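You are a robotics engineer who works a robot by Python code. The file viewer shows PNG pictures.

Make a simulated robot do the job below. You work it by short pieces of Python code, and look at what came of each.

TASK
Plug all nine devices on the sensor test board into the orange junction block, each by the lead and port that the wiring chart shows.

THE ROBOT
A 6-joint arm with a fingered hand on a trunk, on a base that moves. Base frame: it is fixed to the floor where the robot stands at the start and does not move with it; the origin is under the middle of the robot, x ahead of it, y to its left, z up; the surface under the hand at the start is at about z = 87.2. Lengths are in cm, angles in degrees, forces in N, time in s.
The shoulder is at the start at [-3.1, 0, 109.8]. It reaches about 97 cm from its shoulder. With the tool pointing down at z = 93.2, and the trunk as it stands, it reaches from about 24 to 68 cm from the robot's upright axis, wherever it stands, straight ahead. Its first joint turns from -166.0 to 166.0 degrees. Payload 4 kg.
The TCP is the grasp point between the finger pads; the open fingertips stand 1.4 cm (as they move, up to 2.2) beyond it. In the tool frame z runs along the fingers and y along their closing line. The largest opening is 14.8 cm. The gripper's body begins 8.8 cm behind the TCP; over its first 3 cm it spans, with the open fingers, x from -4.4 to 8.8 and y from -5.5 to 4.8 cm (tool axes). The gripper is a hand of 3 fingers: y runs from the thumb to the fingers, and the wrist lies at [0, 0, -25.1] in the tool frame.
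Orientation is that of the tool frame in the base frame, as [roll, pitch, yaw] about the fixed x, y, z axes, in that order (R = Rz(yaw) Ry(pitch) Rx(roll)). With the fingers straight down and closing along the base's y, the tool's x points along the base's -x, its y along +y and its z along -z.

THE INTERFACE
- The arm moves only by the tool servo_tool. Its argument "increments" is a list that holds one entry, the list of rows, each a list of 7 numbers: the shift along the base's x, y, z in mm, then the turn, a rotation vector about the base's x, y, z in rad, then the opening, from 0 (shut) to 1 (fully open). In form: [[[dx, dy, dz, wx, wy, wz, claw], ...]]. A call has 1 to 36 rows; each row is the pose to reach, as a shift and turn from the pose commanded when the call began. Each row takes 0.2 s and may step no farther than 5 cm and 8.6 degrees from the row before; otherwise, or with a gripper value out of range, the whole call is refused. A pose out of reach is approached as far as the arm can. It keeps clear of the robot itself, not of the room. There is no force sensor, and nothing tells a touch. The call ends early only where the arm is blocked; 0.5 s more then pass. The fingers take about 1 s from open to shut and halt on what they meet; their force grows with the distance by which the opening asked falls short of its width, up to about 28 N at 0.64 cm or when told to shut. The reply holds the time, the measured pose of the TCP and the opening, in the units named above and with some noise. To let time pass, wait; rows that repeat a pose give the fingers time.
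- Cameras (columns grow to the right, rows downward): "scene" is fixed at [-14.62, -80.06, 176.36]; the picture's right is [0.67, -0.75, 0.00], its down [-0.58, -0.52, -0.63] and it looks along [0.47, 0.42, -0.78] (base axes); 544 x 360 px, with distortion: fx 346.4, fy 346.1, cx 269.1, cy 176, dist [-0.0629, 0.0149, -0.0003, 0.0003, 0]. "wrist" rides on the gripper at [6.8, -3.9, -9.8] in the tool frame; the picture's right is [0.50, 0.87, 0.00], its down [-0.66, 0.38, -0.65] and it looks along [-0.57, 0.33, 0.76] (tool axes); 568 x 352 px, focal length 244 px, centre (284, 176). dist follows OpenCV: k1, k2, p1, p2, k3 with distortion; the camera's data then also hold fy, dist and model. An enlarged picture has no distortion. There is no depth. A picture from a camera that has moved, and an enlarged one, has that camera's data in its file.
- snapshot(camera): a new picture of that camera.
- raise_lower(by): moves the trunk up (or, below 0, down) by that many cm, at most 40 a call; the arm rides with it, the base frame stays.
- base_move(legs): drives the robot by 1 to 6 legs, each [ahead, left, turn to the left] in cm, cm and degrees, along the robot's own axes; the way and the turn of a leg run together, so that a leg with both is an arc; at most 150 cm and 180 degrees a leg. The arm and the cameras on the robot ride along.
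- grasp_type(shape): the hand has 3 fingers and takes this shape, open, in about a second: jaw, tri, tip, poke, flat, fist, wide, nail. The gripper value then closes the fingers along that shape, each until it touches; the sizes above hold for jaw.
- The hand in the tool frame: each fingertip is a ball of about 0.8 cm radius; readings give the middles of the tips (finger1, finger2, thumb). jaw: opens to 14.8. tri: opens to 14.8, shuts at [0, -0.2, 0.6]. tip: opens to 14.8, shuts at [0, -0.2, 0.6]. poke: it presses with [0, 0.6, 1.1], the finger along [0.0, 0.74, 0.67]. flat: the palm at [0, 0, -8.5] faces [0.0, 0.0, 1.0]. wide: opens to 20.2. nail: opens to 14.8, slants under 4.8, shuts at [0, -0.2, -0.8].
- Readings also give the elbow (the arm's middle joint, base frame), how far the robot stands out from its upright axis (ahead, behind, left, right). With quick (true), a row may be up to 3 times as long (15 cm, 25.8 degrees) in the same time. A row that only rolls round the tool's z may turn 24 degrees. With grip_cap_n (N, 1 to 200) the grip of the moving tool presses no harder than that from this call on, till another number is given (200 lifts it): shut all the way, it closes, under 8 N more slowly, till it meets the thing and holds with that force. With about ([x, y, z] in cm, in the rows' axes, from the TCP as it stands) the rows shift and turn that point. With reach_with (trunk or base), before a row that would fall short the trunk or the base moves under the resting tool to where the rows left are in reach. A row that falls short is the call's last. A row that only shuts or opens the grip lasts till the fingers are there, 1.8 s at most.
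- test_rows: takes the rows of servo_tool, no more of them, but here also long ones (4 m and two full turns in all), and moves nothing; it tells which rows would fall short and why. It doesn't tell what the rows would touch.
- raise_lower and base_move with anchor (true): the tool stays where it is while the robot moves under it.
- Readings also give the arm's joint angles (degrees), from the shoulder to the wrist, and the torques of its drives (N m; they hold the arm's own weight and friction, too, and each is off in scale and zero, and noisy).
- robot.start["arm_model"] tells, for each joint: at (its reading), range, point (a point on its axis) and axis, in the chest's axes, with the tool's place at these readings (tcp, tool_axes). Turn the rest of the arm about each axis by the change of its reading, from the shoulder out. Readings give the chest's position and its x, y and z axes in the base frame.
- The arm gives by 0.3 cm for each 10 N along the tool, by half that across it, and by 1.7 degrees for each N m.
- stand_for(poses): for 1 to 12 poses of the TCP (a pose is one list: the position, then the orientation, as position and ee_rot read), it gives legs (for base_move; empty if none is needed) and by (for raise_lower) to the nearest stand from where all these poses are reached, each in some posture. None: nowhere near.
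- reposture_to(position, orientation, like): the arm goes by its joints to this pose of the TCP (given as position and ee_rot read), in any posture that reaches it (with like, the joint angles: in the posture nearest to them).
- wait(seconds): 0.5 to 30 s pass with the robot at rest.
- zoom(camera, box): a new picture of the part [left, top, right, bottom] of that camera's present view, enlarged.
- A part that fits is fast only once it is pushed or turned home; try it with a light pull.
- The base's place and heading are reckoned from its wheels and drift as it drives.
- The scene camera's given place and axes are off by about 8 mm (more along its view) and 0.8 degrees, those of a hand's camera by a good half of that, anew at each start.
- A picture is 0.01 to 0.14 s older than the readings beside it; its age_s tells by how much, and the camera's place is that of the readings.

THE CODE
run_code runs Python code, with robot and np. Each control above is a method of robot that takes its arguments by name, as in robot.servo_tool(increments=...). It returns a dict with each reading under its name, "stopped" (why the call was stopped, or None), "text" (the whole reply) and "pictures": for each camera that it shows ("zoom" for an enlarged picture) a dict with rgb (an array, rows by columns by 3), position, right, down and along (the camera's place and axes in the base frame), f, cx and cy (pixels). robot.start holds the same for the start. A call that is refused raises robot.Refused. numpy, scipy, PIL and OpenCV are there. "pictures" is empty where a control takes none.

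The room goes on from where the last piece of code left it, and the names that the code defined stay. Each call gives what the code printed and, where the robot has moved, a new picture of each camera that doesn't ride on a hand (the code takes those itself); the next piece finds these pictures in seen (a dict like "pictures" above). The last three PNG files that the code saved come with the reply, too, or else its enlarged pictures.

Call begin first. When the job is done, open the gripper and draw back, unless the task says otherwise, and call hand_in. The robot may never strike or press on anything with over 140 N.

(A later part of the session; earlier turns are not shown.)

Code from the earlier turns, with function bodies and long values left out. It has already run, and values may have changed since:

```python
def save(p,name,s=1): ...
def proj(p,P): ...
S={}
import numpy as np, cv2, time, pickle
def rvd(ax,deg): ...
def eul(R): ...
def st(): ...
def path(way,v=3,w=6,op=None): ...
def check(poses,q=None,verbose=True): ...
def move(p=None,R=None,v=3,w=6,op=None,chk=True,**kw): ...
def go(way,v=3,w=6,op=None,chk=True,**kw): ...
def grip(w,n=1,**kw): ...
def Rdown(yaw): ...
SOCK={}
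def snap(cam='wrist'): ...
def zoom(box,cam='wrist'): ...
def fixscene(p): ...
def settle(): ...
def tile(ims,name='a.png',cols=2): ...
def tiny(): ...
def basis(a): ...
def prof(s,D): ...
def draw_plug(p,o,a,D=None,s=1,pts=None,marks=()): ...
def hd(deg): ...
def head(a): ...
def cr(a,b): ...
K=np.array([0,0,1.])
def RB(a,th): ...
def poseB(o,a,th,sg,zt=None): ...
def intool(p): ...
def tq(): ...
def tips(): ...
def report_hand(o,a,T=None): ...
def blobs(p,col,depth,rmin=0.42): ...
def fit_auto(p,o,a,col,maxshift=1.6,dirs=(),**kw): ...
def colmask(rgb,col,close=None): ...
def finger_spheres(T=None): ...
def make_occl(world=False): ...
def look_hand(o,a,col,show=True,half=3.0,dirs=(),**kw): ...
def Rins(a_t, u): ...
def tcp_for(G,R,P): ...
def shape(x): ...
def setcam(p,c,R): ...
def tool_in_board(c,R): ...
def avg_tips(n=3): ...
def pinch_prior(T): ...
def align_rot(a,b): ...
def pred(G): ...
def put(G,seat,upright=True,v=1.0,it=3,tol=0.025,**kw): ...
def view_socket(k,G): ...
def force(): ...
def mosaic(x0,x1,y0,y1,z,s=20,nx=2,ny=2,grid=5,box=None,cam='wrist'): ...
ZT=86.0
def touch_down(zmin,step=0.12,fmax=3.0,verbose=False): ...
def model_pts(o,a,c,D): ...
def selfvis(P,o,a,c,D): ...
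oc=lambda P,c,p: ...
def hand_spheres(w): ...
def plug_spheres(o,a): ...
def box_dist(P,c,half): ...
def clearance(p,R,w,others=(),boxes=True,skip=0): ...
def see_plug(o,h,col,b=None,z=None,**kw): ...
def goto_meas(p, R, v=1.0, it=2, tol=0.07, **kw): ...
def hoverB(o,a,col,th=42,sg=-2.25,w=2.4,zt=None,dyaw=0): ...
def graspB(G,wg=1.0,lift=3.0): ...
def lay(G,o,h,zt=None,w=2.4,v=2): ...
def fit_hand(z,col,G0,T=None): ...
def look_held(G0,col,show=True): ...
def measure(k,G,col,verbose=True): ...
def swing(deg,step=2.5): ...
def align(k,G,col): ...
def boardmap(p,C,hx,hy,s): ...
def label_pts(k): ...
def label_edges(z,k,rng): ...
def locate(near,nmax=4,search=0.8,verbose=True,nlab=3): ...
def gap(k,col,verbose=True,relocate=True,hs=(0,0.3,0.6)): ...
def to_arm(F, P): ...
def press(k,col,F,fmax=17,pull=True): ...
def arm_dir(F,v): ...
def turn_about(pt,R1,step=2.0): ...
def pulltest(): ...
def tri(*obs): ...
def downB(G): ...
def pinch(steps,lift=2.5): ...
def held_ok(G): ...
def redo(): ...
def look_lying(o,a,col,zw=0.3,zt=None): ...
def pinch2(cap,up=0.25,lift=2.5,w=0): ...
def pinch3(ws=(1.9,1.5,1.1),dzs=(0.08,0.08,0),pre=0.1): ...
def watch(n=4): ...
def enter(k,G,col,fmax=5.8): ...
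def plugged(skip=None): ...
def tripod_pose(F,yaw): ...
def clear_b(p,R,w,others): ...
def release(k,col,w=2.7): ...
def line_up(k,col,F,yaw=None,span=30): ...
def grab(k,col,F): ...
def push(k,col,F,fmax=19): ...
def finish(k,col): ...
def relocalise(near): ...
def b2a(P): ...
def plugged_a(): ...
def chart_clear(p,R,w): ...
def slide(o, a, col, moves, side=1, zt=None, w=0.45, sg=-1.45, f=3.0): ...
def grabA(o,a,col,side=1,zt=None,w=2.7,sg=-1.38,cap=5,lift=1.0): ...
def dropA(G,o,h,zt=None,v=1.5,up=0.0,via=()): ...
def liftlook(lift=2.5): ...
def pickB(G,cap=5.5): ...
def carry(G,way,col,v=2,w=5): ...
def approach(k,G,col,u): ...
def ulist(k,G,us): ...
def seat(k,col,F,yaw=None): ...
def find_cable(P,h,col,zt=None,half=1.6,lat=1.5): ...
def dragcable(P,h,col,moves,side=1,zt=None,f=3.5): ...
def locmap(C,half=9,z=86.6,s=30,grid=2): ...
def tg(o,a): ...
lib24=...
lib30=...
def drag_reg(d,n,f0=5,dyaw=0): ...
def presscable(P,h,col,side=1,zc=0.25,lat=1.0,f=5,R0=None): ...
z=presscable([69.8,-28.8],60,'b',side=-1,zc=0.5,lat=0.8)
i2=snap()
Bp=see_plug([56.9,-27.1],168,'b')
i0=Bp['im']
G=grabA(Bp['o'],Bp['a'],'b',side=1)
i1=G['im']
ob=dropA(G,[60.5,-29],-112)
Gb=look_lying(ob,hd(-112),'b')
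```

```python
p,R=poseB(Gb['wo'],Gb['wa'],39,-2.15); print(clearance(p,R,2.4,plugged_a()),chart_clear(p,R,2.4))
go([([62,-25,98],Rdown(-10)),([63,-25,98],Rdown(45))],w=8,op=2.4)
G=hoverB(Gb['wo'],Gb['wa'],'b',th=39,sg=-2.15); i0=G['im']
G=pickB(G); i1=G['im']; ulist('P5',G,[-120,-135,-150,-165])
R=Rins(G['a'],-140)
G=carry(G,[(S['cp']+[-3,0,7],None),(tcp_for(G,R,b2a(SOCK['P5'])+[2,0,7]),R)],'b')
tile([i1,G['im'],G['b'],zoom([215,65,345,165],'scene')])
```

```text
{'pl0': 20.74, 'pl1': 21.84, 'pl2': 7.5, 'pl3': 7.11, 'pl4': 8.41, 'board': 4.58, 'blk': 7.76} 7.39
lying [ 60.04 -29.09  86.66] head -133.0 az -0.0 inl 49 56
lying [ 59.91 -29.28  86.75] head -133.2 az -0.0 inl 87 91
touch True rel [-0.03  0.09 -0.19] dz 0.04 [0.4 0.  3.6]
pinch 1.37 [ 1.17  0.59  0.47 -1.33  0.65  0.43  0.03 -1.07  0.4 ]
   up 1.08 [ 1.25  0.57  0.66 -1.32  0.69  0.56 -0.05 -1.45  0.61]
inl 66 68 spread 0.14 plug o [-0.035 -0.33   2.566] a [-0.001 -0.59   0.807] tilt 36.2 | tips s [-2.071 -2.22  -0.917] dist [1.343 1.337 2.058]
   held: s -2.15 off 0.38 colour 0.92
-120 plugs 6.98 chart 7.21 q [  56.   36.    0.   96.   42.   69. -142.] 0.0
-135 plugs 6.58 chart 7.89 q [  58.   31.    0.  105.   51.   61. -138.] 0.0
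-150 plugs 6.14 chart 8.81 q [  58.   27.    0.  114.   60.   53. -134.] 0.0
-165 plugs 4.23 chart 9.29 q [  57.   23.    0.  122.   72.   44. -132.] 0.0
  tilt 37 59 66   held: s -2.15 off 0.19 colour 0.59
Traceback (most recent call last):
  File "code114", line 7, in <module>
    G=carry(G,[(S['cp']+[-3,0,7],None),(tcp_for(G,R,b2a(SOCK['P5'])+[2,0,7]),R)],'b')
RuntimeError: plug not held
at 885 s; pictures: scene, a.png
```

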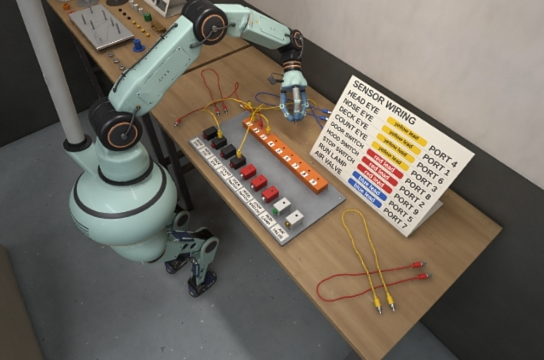

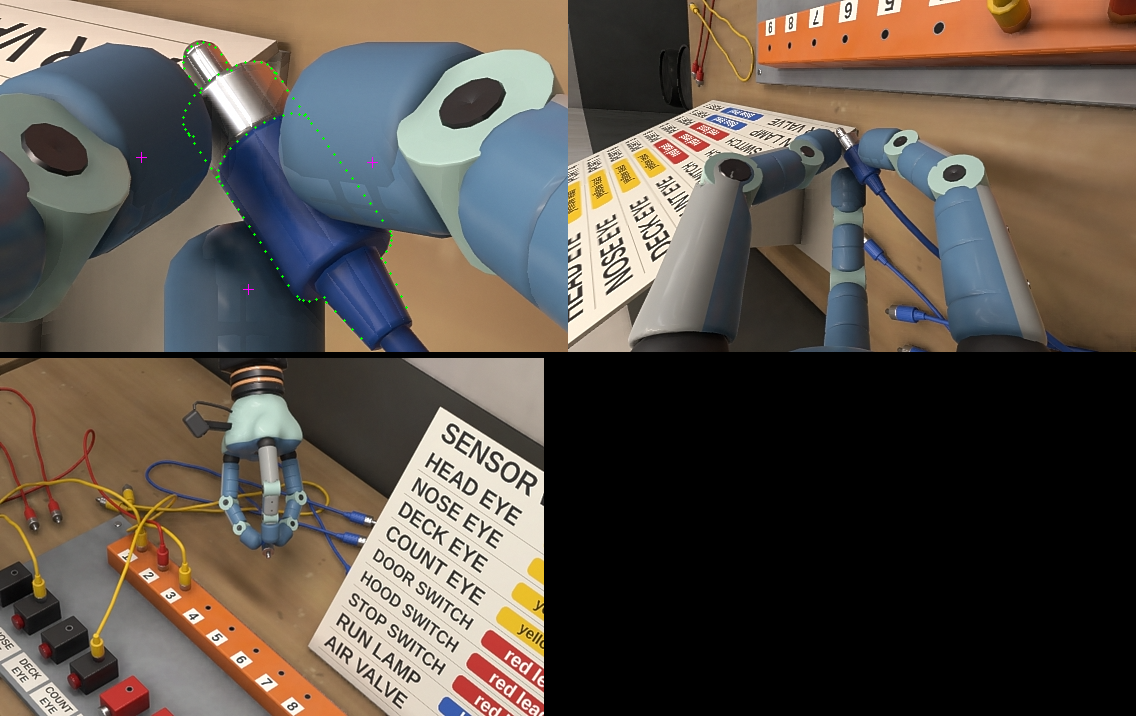

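```python
import inspect
import ast
DEFS={}
for i in range(1,31):
    src=open(f'lib{i}.py').read()
    try:
        t=ast.parse(src)
    except Exception as e:
        print(i,e); continue
    for n in t.body:
        if isinstance(n,ast.FunctionDef): DEFS[n.name]=(i,ast.get_source_segment(src,n))
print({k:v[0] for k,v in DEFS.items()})
def src(*names):
    for n in names:
        print('#',n,DEFS.get(n,(None,))[0], globals()[n].__code__.co_firstlineno if n in globals() else None); print(DEFS[n][1] if n in DEFS else None)
src('colmask','held_ok','carry','approach','enter','look_held')
```

```text
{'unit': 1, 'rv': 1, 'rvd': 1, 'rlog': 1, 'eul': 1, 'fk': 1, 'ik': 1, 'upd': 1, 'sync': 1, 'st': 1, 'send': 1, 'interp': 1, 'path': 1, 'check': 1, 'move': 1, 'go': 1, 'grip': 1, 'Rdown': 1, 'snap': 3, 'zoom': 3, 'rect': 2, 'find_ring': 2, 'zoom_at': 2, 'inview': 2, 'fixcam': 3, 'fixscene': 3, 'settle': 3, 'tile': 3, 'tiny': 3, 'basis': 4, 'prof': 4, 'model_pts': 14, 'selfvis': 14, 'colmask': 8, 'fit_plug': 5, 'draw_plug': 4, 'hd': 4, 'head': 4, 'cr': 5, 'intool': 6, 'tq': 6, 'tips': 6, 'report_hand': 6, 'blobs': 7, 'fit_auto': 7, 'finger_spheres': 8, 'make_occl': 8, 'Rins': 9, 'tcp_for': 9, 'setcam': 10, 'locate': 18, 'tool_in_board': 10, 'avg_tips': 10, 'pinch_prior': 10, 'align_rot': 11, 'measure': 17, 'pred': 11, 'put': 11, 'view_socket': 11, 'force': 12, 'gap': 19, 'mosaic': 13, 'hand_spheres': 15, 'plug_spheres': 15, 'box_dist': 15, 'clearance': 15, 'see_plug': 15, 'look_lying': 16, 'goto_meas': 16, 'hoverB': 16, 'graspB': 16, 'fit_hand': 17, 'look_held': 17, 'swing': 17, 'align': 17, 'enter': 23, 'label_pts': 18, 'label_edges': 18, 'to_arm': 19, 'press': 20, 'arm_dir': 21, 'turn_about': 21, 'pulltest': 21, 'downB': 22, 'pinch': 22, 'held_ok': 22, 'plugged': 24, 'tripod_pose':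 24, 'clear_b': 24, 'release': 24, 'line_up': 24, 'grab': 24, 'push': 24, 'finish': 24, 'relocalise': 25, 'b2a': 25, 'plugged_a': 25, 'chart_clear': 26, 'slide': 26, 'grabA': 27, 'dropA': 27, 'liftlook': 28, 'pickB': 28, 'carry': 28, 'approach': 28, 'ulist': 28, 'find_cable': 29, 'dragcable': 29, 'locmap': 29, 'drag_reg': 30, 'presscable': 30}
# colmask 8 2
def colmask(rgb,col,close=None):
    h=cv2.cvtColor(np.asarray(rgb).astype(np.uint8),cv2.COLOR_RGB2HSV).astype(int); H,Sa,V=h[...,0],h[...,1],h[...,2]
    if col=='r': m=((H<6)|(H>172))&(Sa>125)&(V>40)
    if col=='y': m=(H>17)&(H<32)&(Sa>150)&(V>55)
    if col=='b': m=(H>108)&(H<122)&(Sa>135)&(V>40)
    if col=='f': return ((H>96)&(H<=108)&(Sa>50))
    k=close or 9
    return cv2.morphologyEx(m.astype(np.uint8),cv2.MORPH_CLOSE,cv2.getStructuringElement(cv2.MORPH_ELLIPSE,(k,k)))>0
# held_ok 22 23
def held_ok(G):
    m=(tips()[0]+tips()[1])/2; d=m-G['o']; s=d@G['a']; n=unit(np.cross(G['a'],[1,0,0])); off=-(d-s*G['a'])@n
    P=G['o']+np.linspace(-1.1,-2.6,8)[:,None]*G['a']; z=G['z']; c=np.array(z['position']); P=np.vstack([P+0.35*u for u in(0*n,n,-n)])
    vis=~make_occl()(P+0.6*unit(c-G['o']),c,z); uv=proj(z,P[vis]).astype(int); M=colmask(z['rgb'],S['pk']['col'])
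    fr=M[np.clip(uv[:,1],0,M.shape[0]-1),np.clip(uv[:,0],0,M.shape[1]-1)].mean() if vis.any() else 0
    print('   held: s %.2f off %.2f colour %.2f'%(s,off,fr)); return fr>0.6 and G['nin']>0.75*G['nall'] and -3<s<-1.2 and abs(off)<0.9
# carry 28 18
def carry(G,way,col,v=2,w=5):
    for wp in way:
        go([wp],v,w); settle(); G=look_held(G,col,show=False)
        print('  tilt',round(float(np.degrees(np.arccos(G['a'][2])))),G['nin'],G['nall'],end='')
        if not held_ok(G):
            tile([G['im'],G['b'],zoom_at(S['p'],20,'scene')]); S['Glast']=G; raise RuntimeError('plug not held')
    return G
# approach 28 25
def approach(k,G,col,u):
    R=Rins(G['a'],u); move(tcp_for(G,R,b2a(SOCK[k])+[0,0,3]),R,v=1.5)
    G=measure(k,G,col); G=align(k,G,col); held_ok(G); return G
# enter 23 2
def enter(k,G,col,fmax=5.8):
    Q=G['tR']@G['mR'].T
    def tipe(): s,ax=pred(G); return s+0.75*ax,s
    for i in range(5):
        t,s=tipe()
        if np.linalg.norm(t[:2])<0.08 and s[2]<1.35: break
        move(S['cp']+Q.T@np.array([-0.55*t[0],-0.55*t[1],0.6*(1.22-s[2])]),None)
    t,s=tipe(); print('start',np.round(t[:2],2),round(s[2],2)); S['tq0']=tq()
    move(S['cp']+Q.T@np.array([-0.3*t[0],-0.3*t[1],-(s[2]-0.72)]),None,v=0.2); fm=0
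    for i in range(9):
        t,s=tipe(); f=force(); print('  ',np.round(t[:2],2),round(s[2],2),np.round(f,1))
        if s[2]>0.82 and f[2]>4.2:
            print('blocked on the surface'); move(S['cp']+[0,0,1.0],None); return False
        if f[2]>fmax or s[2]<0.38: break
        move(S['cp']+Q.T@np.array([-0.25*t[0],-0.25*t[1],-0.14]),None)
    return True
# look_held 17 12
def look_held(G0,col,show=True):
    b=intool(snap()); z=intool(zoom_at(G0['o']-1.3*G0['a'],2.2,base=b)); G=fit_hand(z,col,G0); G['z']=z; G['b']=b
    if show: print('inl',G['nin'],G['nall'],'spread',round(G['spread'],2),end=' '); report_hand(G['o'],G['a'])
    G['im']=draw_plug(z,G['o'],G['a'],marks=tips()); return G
at 885 s; pictures: none, as the robot has not moved
```

```python
src('measure','align','gap','release','line_up','grab','push','finish','pulltest','hoverB','pickB','liftlook','downB','pinch','ulist','clearance','plugged','plugged_a','chart_clear','see_plug','look_lying')
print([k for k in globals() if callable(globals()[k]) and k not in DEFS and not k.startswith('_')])
```

```text
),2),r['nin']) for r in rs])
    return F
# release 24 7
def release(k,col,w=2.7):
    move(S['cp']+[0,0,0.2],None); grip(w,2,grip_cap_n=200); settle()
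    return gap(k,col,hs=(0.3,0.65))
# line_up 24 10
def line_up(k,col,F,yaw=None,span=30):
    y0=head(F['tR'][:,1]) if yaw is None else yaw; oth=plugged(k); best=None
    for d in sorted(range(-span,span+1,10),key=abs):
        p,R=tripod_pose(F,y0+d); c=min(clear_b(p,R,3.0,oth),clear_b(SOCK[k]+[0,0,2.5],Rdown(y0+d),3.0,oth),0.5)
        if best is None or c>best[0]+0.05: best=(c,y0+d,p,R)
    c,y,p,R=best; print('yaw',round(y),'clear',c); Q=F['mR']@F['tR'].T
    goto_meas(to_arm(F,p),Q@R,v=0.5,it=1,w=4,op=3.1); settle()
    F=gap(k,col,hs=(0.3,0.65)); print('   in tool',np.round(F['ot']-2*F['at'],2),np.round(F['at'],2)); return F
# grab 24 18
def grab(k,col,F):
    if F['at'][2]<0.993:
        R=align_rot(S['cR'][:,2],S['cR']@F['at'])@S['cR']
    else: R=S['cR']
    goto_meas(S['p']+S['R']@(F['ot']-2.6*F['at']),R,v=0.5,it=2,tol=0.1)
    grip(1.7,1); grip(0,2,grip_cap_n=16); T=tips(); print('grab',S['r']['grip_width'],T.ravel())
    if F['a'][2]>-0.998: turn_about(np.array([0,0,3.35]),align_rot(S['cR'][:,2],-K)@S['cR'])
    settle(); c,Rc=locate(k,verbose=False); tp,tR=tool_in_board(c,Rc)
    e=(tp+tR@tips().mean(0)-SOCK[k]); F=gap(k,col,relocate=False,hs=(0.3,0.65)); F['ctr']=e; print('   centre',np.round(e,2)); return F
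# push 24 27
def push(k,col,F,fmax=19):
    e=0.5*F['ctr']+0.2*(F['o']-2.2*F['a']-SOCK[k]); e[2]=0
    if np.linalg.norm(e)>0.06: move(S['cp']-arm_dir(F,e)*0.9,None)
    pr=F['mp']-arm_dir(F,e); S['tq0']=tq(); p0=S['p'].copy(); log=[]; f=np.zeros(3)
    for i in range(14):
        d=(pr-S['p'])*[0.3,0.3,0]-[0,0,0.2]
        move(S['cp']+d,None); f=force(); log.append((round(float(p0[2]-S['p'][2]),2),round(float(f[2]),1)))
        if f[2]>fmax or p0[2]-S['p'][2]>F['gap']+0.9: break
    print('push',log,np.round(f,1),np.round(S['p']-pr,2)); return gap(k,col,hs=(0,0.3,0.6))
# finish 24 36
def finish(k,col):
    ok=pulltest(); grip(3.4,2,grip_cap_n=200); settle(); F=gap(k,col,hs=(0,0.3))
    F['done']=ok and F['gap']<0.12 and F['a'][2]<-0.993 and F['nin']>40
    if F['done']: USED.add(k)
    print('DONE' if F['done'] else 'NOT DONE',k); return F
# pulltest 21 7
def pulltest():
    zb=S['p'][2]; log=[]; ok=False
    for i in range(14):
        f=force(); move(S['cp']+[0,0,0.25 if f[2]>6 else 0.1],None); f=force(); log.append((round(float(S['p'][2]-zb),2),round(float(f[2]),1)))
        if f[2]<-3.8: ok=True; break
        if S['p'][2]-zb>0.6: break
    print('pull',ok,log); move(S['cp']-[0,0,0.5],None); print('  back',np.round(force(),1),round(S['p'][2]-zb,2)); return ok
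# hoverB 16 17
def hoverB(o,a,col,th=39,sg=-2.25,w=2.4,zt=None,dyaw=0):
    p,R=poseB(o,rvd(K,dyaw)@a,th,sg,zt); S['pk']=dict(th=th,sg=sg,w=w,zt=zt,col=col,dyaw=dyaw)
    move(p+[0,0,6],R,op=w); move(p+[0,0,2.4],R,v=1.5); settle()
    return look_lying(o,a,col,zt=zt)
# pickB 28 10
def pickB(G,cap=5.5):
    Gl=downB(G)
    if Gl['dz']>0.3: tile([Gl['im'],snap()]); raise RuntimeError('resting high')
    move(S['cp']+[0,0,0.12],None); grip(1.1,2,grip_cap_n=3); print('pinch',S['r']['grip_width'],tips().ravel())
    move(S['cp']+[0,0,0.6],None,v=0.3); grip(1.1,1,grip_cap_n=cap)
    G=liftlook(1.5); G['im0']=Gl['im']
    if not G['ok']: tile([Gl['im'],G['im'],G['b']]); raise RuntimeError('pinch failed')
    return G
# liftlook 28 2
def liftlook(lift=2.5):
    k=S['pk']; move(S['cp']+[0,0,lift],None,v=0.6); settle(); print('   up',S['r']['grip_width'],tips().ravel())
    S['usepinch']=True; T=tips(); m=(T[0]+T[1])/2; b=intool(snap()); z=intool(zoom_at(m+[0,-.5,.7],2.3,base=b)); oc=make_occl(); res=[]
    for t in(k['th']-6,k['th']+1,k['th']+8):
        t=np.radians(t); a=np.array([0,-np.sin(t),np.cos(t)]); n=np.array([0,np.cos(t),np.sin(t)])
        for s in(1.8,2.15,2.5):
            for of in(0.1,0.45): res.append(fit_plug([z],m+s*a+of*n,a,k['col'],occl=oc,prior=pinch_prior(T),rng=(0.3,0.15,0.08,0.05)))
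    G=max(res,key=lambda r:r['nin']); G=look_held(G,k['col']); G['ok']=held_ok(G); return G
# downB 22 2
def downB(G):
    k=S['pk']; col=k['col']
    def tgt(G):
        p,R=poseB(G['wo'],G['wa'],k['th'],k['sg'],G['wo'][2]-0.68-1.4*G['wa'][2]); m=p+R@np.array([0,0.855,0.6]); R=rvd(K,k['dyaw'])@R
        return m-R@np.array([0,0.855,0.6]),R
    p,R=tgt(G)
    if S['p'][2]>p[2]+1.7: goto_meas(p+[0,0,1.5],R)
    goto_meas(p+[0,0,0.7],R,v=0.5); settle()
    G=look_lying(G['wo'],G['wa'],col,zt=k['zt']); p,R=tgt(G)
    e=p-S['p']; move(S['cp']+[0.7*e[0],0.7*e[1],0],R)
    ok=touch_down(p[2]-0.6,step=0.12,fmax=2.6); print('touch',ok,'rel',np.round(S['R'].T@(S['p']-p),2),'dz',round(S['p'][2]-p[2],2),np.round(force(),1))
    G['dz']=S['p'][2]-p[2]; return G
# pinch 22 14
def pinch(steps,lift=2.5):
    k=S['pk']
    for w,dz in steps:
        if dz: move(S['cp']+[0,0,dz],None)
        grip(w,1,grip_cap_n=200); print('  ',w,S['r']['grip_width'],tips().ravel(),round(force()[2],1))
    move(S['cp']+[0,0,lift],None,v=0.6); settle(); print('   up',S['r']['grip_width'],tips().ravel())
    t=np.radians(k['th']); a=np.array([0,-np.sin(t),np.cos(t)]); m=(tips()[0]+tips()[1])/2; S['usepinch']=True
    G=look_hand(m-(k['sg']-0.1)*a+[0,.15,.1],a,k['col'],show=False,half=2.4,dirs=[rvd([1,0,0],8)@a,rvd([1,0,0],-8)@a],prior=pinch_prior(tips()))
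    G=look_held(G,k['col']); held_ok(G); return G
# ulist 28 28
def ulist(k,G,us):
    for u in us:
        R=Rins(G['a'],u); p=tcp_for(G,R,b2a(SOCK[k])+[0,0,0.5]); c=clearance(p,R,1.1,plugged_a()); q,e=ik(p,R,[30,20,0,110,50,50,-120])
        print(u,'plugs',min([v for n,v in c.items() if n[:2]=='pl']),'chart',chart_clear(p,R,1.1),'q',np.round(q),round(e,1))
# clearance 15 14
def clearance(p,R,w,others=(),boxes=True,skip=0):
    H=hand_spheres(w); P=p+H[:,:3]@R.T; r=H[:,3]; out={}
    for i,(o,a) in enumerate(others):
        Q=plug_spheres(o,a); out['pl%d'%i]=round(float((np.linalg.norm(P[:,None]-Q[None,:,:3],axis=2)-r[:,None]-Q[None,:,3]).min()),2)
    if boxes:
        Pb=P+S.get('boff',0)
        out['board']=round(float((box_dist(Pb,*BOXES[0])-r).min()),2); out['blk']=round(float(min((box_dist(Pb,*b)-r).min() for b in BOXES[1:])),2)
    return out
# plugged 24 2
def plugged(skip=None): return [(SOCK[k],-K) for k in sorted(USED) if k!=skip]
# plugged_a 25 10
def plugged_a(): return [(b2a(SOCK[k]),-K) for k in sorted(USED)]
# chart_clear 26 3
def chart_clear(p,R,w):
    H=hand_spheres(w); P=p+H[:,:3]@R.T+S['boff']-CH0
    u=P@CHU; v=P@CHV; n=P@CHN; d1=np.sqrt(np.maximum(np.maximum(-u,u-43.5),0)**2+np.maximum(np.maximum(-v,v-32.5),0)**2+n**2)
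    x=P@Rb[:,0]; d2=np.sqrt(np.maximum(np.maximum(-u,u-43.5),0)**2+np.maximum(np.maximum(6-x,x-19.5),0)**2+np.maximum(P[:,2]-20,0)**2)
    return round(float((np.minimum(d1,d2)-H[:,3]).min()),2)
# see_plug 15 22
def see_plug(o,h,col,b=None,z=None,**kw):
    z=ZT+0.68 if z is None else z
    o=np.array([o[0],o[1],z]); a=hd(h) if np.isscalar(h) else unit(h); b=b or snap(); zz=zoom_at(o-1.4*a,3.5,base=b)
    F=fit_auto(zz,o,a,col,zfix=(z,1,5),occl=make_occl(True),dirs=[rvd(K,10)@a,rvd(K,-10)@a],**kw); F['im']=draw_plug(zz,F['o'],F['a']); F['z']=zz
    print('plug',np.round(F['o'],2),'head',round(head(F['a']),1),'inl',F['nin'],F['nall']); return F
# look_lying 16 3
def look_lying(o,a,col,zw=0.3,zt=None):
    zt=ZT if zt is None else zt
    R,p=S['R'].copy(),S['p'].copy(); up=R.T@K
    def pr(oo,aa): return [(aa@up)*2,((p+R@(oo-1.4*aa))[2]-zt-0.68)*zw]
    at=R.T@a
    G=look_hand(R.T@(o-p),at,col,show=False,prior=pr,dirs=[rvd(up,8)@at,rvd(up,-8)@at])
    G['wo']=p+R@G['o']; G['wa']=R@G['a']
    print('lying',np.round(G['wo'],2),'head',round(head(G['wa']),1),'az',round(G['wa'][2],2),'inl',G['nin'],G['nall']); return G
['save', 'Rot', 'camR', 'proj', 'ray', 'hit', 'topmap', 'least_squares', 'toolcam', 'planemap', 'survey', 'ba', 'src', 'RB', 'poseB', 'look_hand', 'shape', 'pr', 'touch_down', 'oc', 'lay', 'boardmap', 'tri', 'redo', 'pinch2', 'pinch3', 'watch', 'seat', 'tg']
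at 885 s; pictures: none, as the robot has not moved
```

```python
src('grabA','dropA','presscable','drag_reg','find_cable','slide','mosaic','locmap','relocalise','move','go','Rins','tcp_for','hand_spheres','locate','tripod_pose')
```

```text
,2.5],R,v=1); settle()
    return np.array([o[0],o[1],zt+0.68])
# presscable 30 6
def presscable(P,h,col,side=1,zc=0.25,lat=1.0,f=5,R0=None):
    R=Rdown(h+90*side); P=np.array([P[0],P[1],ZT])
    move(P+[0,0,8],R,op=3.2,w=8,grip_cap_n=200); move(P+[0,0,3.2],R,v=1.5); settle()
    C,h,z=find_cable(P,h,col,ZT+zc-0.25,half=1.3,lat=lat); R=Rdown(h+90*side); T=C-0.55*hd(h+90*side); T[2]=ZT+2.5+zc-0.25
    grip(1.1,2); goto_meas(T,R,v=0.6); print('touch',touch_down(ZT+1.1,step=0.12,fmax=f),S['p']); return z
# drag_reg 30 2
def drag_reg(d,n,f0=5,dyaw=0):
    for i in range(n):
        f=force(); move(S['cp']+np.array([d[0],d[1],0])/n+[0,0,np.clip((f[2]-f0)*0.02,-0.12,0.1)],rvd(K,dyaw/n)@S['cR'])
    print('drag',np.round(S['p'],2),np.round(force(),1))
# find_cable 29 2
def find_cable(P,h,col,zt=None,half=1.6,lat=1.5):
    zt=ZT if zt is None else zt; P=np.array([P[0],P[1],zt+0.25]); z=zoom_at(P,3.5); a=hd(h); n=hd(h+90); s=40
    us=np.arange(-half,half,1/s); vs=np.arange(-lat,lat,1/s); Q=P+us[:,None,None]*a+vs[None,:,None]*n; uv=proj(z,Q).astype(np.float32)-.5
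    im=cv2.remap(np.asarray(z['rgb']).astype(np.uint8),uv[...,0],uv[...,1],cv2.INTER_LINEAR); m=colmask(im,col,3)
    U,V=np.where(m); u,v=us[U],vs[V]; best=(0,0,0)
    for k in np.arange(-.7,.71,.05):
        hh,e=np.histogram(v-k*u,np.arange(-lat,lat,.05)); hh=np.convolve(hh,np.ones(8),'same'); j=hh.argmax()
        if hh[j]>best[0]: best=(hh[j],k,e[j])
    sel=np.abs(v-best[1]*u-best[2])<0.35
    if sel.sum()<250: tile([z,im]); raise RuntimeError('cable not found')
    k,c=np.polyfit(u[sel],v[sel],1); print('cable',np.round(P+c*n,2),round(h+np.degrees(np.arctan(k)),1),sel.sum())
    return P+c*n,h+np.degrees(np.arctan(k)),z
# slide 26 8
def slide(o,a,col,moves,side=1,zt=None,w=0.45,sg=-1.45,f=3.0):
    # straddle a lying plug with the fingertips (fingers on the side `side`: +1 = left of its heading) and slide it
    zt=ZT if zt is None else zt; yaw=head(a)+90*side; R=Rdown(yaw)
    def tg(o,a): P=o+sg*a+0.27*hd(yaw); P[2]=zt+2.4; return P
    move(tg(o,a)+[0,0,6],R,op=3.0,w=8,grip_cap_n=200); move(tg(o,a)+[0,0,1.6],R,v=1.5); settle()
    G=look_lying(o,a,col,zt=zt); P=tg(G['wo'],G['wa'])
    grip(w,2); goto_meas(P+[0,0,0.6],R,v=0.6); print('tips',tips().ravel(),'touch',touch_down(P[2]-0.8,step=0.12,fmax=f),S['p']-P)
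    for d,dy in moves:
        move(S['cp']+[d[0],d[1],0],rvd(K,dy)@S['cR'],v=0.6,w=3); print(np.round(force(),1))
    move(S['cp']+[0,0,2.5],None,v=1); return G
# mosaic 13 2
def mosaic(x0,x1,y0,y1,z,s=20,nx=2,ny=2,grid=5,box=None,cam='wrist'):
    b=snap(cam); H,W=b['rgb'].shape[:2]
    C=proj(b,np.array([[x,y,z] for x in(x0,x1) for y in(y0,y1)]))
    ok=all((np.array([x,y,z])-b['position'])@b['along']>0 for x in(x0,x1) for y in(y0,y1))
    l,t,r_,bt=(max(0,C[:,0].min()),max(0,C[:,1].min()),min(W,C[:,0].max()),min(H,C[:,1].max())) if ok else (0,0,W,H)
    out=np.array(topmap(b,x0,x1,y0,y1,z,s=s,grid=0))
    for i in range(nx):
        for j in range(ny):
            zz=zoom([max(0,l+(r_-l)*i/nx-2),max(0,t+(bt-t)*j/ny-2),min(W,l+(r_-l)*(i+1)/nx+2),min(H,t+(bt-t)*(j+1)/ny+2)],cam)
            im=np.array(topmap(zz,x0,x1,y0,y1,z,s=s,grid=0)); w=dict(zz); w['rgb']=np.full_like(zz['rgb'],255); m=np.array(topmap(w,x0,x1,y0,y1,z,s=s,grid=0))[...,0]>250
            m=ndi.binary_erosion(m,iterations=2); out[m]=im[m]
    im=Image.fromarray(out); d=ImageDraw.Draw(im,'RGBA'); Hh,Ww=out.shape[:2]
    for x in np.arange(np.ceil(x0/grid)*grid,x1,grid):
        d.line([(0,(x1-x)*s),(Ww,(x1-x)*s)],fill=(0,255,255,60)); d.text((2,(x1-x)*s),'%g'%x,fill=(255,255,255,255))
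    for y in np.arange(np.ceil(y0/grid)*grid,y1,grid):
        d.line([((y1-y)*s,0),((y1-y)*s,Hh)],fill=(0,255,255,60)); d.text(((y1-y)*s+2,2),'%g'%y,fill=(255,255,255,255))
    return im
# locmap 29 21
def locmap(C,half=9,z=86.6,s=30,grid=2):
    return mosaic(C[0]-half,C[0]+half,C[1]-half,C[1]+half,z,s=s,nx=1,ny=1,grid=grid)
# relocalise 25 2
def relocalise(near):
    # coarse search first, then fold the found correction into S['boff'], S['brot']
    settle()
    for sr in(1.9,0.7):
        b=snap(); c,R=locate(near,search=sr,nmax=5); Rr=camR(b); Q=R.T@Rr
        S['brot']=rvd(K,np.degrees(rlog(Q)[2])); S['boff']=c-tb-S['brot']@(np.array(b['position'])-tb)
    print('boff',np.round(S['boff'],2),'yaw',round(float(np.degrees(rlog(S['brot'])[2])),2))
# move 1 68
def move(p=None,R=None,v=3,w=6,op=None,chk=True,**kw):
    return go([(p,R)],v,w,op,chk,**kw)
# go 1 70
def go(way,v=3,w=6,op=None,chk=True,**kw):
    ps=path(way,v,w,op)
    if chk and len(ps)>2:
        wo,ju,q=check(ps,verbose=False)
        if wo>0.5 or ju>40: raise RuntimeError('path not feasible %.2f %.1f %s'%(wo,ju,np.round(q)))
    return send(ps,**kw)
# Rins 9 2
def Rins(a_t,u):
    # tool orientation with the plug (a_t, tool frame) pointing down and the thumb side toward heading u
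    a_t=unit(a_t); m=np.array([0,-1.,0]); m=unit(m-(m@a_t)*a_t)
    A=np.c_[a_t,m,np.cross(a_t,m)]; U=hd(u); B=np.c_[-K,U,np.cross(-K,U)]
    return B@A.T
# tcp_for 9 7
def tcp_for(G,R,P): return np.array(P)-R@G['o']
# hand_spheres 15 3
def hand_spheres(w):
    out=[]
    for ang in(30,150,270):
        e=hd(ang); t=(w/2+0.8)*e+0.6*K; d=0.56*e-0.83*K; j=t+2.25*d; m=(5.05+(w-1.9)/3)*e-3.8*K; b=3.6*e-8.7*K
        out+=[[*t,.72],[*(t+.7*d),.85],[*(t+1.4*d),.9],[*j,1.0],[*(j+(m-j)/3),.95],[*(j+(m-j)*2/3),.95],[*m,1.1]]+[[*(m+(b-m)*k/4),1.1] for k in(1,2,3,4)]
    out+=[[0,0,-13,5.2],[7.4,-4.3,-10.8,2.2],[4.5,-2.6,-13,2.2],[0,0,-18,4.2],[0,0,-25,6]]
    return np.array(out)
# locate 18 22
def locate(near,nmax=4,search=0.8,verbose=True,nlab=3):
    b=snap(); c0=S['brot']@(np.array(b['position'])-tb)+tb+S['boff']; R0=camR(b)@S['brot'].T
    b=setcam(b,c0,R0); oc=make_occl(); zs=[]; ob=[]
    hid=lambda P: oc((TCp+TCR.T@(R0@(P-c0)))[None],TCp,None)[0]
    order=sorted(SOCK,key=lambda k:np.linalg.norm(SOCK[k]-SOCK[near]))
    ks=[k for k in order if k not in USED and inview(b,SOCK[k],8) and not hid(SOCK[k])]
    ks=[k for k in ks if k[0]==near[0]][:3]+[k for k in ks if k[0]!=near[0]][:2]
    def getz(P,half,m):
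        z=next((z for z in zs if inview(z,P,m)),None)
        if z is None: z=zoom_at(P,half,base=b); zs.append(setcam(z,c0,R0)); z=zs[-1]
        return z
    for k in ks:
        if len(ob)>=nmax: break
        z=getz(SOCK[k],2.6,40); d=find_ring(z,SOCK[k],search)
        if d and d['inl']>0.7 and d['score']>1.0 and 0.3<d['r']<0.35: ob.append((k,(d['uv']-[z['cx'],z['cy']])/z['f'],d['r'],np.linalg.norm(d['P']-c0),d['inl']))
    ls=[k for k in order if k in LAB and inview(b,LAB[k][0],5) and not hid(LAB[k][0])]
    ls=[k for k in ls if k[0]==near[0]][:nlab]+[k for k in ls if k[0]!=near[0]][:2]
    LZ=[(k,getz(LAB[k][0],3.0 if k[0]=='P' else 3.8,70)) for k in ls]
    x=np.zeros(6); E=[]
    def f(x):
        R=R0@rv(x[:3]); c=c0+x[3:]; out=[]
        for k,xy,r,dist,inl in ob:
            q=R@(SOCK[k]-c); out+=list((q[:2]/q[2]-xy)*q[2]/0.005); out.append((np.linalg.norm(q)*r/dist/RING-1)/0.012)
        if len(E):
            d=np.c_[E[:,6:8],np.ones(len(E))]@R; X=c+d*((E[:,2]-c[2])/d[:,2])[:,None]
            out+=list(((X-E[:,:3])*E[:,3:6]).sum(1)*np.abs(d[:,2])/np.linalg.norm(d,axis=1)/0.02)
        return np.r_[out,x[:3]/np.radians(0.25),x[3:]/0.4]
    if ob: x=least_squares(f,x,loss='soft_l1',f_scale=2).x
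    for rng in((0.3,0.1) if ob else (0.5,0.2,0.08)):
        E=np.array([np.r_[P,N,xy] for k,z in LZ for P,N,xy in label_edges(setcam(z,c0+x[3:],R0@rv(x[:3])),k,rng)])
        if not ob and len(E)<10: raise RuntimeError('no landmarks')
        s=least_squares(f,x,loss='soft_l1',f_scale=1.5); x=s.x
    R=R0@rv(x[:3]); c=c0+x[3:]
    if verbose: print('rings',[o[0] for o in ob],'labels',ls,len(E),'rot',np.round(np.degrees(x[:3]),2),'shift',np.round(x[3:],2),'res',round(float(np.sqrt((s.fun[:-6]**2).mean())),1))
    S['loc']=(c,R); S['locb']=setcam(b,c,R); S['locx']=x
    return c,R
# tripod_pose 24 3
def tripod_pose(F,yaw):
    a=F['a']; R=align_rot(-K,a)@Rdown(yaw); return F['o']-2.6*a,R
at 885 s; pictures: none, as the robot has not moved
```

```python
src('measure','align','gap')
G=S['Glast']
z=G['z']; h=cv2.cvtColor(np.asarray(z['rgb']).astype(np.uint8),cv2.COLOR_RGB2HSV)
P=G['o']+np.linspace(-1.1,-2.6,8)[:,None]*G['a']; uv=proj(z,P).astype(int); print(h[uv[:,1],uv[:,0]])
G=look_held(G,'b'); held_ok(G)
tile([G['im'],G['b'],zoom([170,55,345,175],'scene')]); st()
```

```text
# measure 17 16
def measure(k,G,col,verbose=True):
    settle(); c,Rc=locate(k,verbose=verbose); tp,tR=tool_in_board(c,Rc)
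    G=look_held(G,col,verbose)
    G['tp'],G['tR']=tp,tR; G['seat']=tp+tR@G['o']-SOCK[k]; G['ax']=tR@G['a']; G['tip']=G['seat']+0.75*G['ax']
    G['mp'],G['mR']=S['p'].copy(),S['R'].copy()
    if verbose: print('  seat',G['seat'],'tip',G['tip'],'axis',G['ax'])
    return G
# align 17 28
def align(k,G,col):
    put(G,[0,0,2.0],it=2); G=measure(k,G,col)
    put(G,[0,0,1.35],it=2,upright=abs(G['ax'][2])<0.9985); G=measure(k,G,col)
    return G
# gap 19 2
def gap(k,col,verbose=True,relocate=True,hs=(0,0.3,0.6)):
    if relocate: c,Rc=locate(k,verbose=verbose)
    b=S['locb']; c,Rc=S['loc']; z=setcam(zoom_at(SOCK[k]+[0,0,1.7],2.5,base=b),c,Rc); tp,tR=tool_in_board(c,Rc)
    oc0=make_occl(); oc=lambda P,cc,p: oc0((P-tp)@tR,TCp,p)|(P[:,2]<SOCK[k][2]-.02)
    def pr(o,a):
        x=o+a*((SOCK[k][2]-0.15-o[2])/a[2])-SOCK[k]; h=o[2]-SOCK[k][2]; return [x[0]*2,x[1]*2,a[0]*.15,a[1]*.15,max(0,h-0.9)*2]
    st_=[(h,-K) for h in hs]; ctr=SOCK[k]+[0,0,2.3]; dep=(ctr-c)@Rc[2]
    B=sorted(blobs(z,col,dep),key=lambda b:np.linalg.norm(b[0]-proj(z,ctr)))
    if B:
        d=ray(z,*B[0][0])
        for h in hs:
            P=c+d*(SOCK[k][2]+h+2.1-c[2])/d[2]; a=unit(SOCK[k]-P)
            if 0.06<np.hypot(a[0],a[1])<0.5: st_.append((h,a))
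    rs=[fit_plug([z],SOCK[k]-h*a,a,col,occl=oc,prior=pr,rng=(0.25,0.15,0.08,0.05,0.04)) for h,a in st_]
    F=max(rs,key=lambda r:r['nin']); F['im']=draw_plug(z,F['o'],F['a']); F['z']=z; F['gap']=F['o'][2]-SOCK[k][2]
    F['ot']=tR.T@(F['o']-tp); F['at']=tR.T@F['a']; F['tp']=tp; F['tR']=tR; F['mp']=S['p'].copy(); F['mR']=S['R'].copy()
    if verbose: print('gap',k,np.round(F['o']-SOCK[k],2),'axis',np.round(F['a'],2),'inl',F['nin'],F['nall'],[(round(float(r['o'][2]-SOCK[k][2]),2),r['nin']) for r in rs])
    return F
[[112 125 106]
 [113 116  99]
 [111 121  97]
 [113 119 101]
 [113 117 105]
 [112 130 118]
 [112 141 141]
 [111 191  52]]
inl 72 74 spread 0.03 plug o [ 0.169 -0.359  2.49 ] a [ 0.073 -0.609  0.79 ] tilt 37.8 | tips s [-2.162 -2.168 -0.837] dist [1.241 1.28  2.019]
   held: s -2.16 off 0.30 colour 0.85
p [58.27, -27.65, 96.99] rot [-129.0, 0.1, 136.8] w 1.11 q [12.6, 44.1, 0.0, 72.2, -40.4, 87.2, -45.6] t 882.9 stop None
at 885 s; pictures: a.png
```

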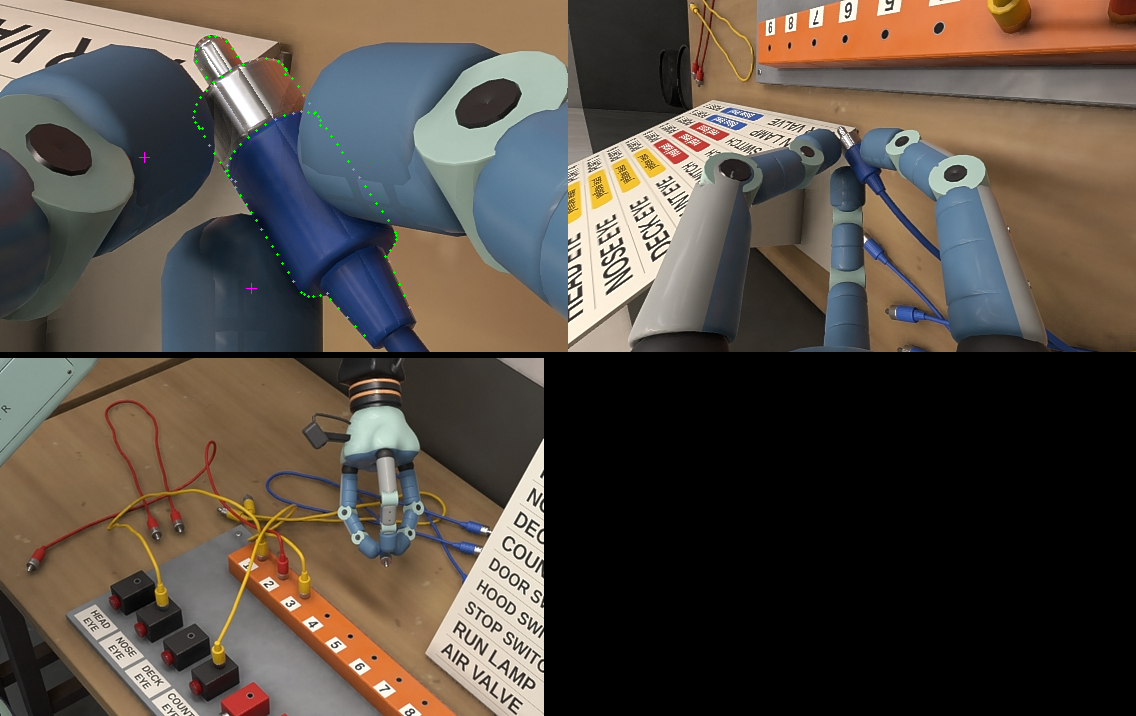

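```python
def colmask(rgb,col,close=None):
    h=cv2.cvtColor(np.asarray(rgb).astype(np.uint8),cv2.COLOR_RGB2HSV).astype(int); H,Sa,V=h[...,0],h[...,1],h[...,2]
    if col=='r': m=((H<6)|(H>172))&(Sa>125)&(V>40)
    if col=='y': m=(H>17)&(H<32)&(Sa>150)&(V>55)
    if col=='b': m=(((H>108)&(H<122)&(Sa>135))|((H>110)&(H<122)&(Sa>105)))&(V>30)
    if col=='f': return ((H>96)&(H<=108)&(Sa>50))
    k=close or 9
    return cv2.morphologyEx(m.astype(np.uint8),cv2.MORPH_CLOSE,cv2.getStructuringElement(cv2.MORPH_ELLIPSE,(k,k)))>0
ulist('P5',G,[-160,-140,-120,-100])
R=Rins(G['a'],-140); p=tcp_for(G,R,b2a(SOCK['P5'])+[2,0,7]); print(p,eul(R))
ps=path([(p,R)],2,5,None); print(check(ps,verbose=False), min(chart_clear(q[0],q[1],1.1) for q in ps))
```

```text
-160 plugs 3.55 chart 9.27 q [  57.   23.    0.  124.   78.   43. -142.] 0.0
-140 plugs 6.33 chart 8.73 q [  59.   28.    0.  113.   61.   54. -143.] 0.0
-120 plugs 6.9 chart 7.7 q [  58.   34.    0.  101.   48.   66. -147.] 0.0
-100 plugs 7.31 chart 7.2 q [  55.   40.    0.   88.   37.   77. -153.] 0.0
[ 50.072 -31.092  99.358] [142.382   4.177 126.788]
(np.float64(6.004414763402134e-13), np.float64(7.766562507959691), array([  57.78 ,   22.17 ,    0.   ,  108.956,   55.91 ,   59.141, -132.458])) 6.21
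at 885 s; pictures: none, as the robot has not moved
```

```python
G=carry(G,[(p,R)],'b'); im0=zoom([170,55,400,205],'scene')
G=approach('P5',G,'b',-140); tile([G['im'],G['b'],im0,zoom([170,55,400,205],'scene')])
```

```text
tilt 43 56 64   held: s -2.12 off 0.43 colour 1.00
rings ['P5', 'P6', 'P4'] labels ['P5', 'P6', 'P4'] 79 rot [-0.   -0.05 -0.02] shift [-0.15 -0.05  0.18] res 0.2
inl 65 67 spread 0.0 plug o [ 0.046 -0.411  2.495] a [ 0.03  -0.671  0.741] tilt 42.2 | tips s [-2.074 -2.179 -0.703] dist [1.236 1.242 2.037]
  seat [-0.113 -0.099  3.271] tip [-0.109 -0.101  2.521] axis [ 0.005 -0.002 -1.   ]
rings ['P5', 'P4', 'P8'] labels ['P5', 'P6', 'P4'] 80 rot [-0.04  0.02 -0.12] shift [-0.06  0.02  0.19] res 0.2
inl 62 66 spread 0.0 plug o [ 0.044 -0.441  2.481] a [ 0.029 -0.673  0.739] tilt 42.3 | tips s [-2.084 -2.187 -0.707] dist [1.228 1.233 2.007]
  seat [-0.085 -0.042  1.959] tip [-0.085 -0.042  1.209] axis [-0.     0.001 -1.   ]
rings ['P5', 'P4', 'P8'] labels ['P5', 'P6', 'P4'] 62 rot [-0.05 -0.03 -0.09] shift [-0.16 -0.04  0.2 ] res 0.2
inl 58 66 spread 0.17 plug o [ 0.069 -0.492  2.421] a [ 0.023 -0.683  0.73 ] tilt 43.1 | tips s [-2.117 -2.164 -0.671] dist [1.256 1.255 1.939]
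  seat [-0.084 -0.007  1.297] tip [-0.089 -0.016  0.547] axis [-0.007 -0.012 -1.   ]
   held: s -2.14 off 0.37 colour 1.00
at 896 s; pictures: scene, a.png
```

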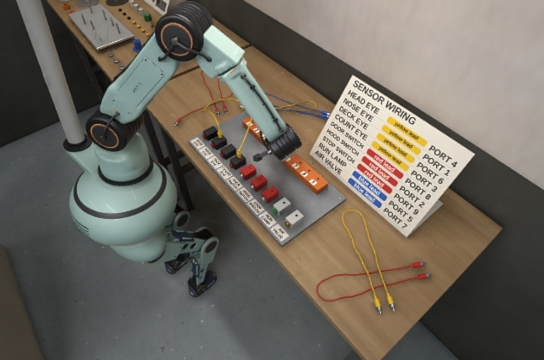

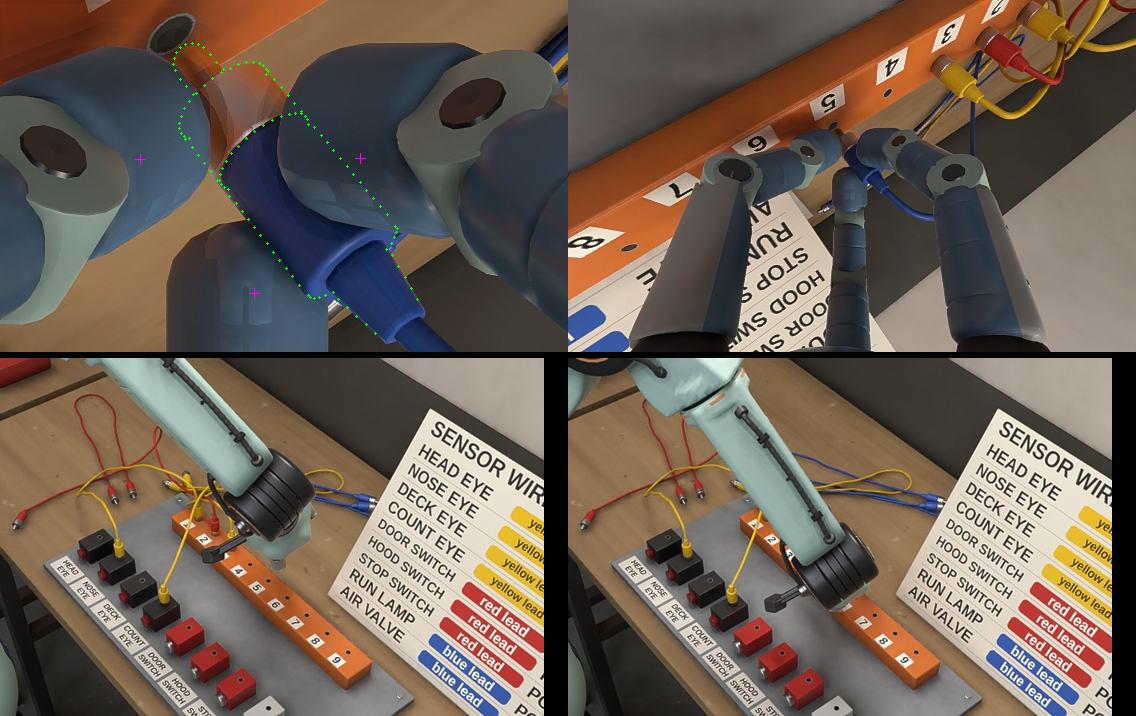

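```python
ok=enter('P5',G,'b'); F=gap('P5','b',hs=(0.3,0.5,0.7)); tile([F['im'],snap()])
```

```text
start [-0.01  0.07] 1.03
   [0.02 0.01] 1.0 [-0.5 -0.2  0.5]
   [0.11 0.09] 0.8 [-0.2 -0.4  1. ]
   [-0.06 -0.12] 0.8 [-0.2 -0.2  1.5]
   [-0.19 -0.01] 0.6 [-0.3 -0.6  3. ]
   [-0.11  0.07] 0.51 [-0.  -0.8  4.3]
   [-0.1  -0.06] 0.35 [-0.1 -0.5  5.9]
rings ['P4'] labels ['P5', 'P4', 'P7'] 68 rot [ 0.03 -0.02 -0.04] shift [-0.11 -0.03  0.19] res 0.1
gap P5 [-0.03  0.02  0.58] axis [ 0.04 -0.03 -1.  ] inl 50 51 [(0.57, 46), (0.59, 49), (0.58, 50), (0.8, 36)]
at 901 s; pictures: scene, a.png
```

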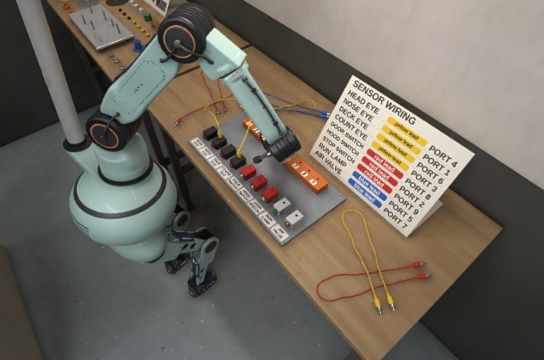

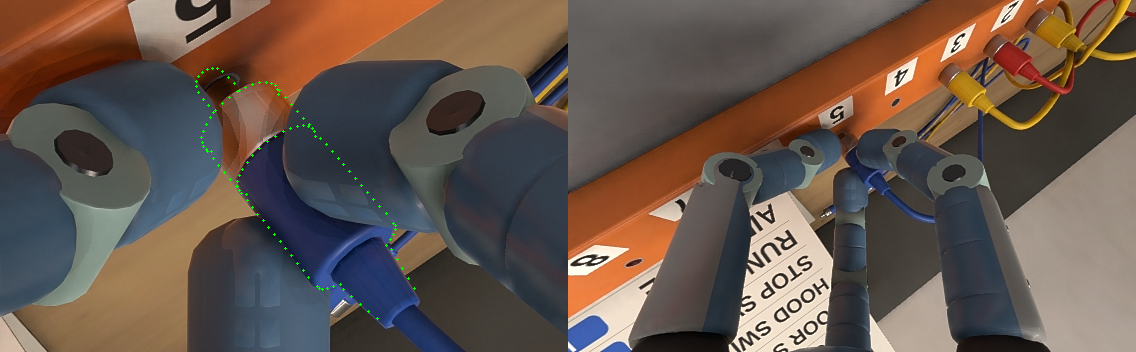

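```python
F=release('P5','b'); im0=F['im']; F=seat('P5','b',F); tile([im0,F['im'],snap()])
```

```text
rings ['P5', 'P4'] labels ['P5', 'P4', 'P7'] 61 rot [-0.06 -0.11 -0.04] shift [-0.08 -0.09  0.12] res 0.3
gap P5 [0.07 0.07 0.54] axis [-0.1  -0.09 -0.99] inl 84 86 [(0.28, 48), (0.57, 77), (0.54, 84)]
yaw 40 clear 0.5
rings ['P9'] labels ['P5', 'P6', 'P4'] 83 rot [-0.04  0.13 -0.01] shift [0.03 0.1  0.15] res 0.2
gap P5 [0.03 0.08 0.62] axis [-0.03 -0.1  -0.99] inl 72 83 [(0.61, 71), (0.62, 72), (0.63, 68), (0.62, 72)]
   in tool [ 0.2  -0.22  0.51] [-0.04  0.04  1.  ]
grab 1.37 [ 1.    0.62  0.44 -1.11  0.64  0.37 -0.03 -1.24  0.48]
gap P5 [-0.06 -0.    0.54] axis [ 0.09  0.   -1.  ] inl 25 31 [(0.54, 25), (0.53, 25), (0.54, 25)]
   centre [-0.2   0.02  2.77]
push [(0.04, 4.6), (0.09, 6.5), (0.33, 8.7), (0.35, 9.8), (0.66, 8.8), (0.7, 11.4), (0.73, 11.6), (0.79, 15.9), (0.84, 22.0)] [ 0.4 -2.1 22. ] [ 0.18 -0.06 -0.78]
rings ['P4', 'P8'] labels ['P5', 'P6', 'P4'] 84 rot [-0.04  0.11 -0.05] shift [-0.08  0.04  0.17] res 0.2
gap P5 [-0.16  0.06  0.65] axis [ 0.2  -0.08 -0.98] inl 19 23 [(0.34, 17), (0.04, 13), (0.9, 18), (0.65, 19), (0.33, 19)]
pull True [(0.03, 14.3), (0.06, 9.7), (0.01, 5.1), (0.03, 2.3), (0.05, 0.1), (0.09, -0.3), (0.09, -0.0), (0.11, -2.2), (0.15, -7.7)]
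  back [ 2.3 -2.  -0.5] 0.1
rings ['P9'] labels ['P5', 'P6', 'P4'] 70 rot [-0.06  0.15  0.03] shift [-0.11  0.07  0.17] res 0.2
gap P5 [-0.02  0.    0.11] axis [ 0.08 -0.03 -1.  ] inl 80 88 [(0.1, 79), (0.12, 79), (0.11, 80), (0.11, 77)]
DONE P5
at 923 s; pictures: scene, a.png
```

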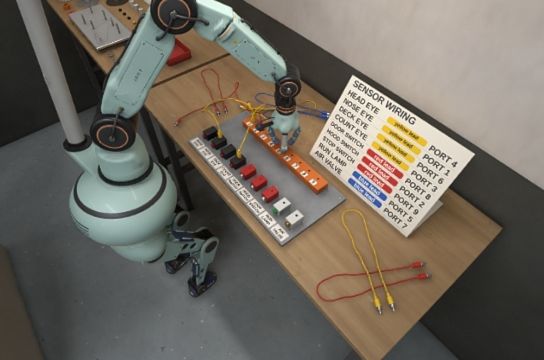

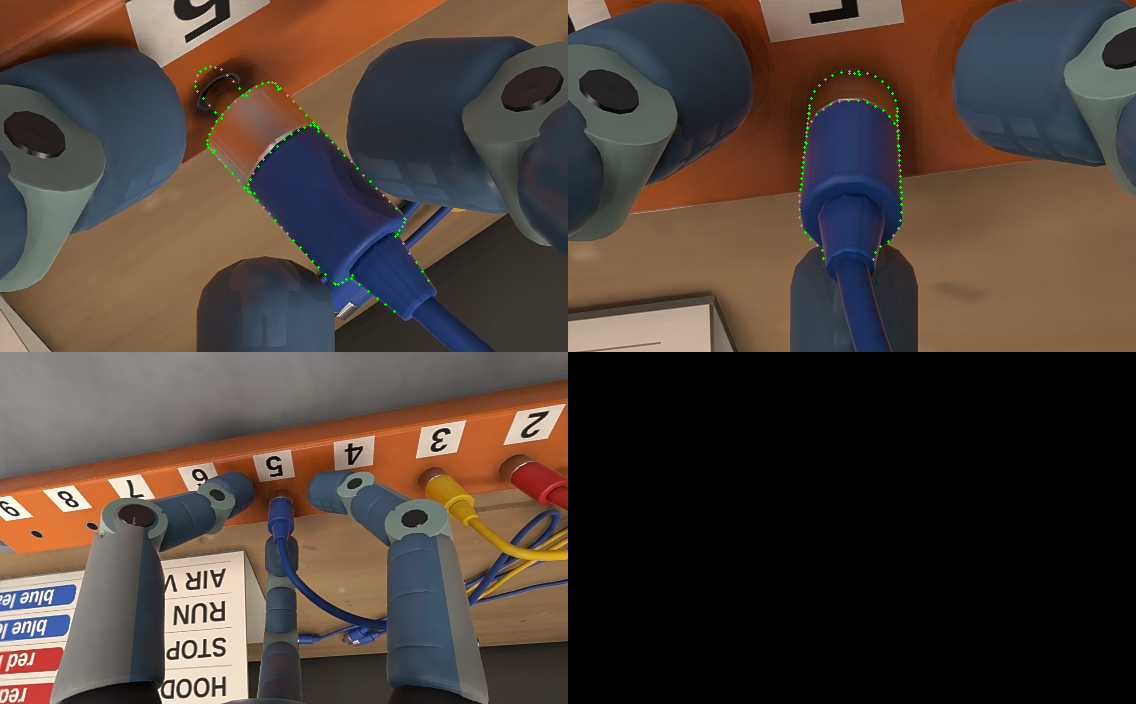

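```python
move(S['cp']+[0,0,13],None,v=1.5,op=4.5)
move([50,-16,120],rvd([0,1,0],12)@Rdown(60),op=14.8); settle()
im=mosaic(44,88,-46,12,86.6,s=19,nx=3,ny=2); im.save('m.png'); tile([zoom([170,55,400,205],'scene'),snap()])
```

```text
at 928 s; pictures: scene, m.png, a.png
```

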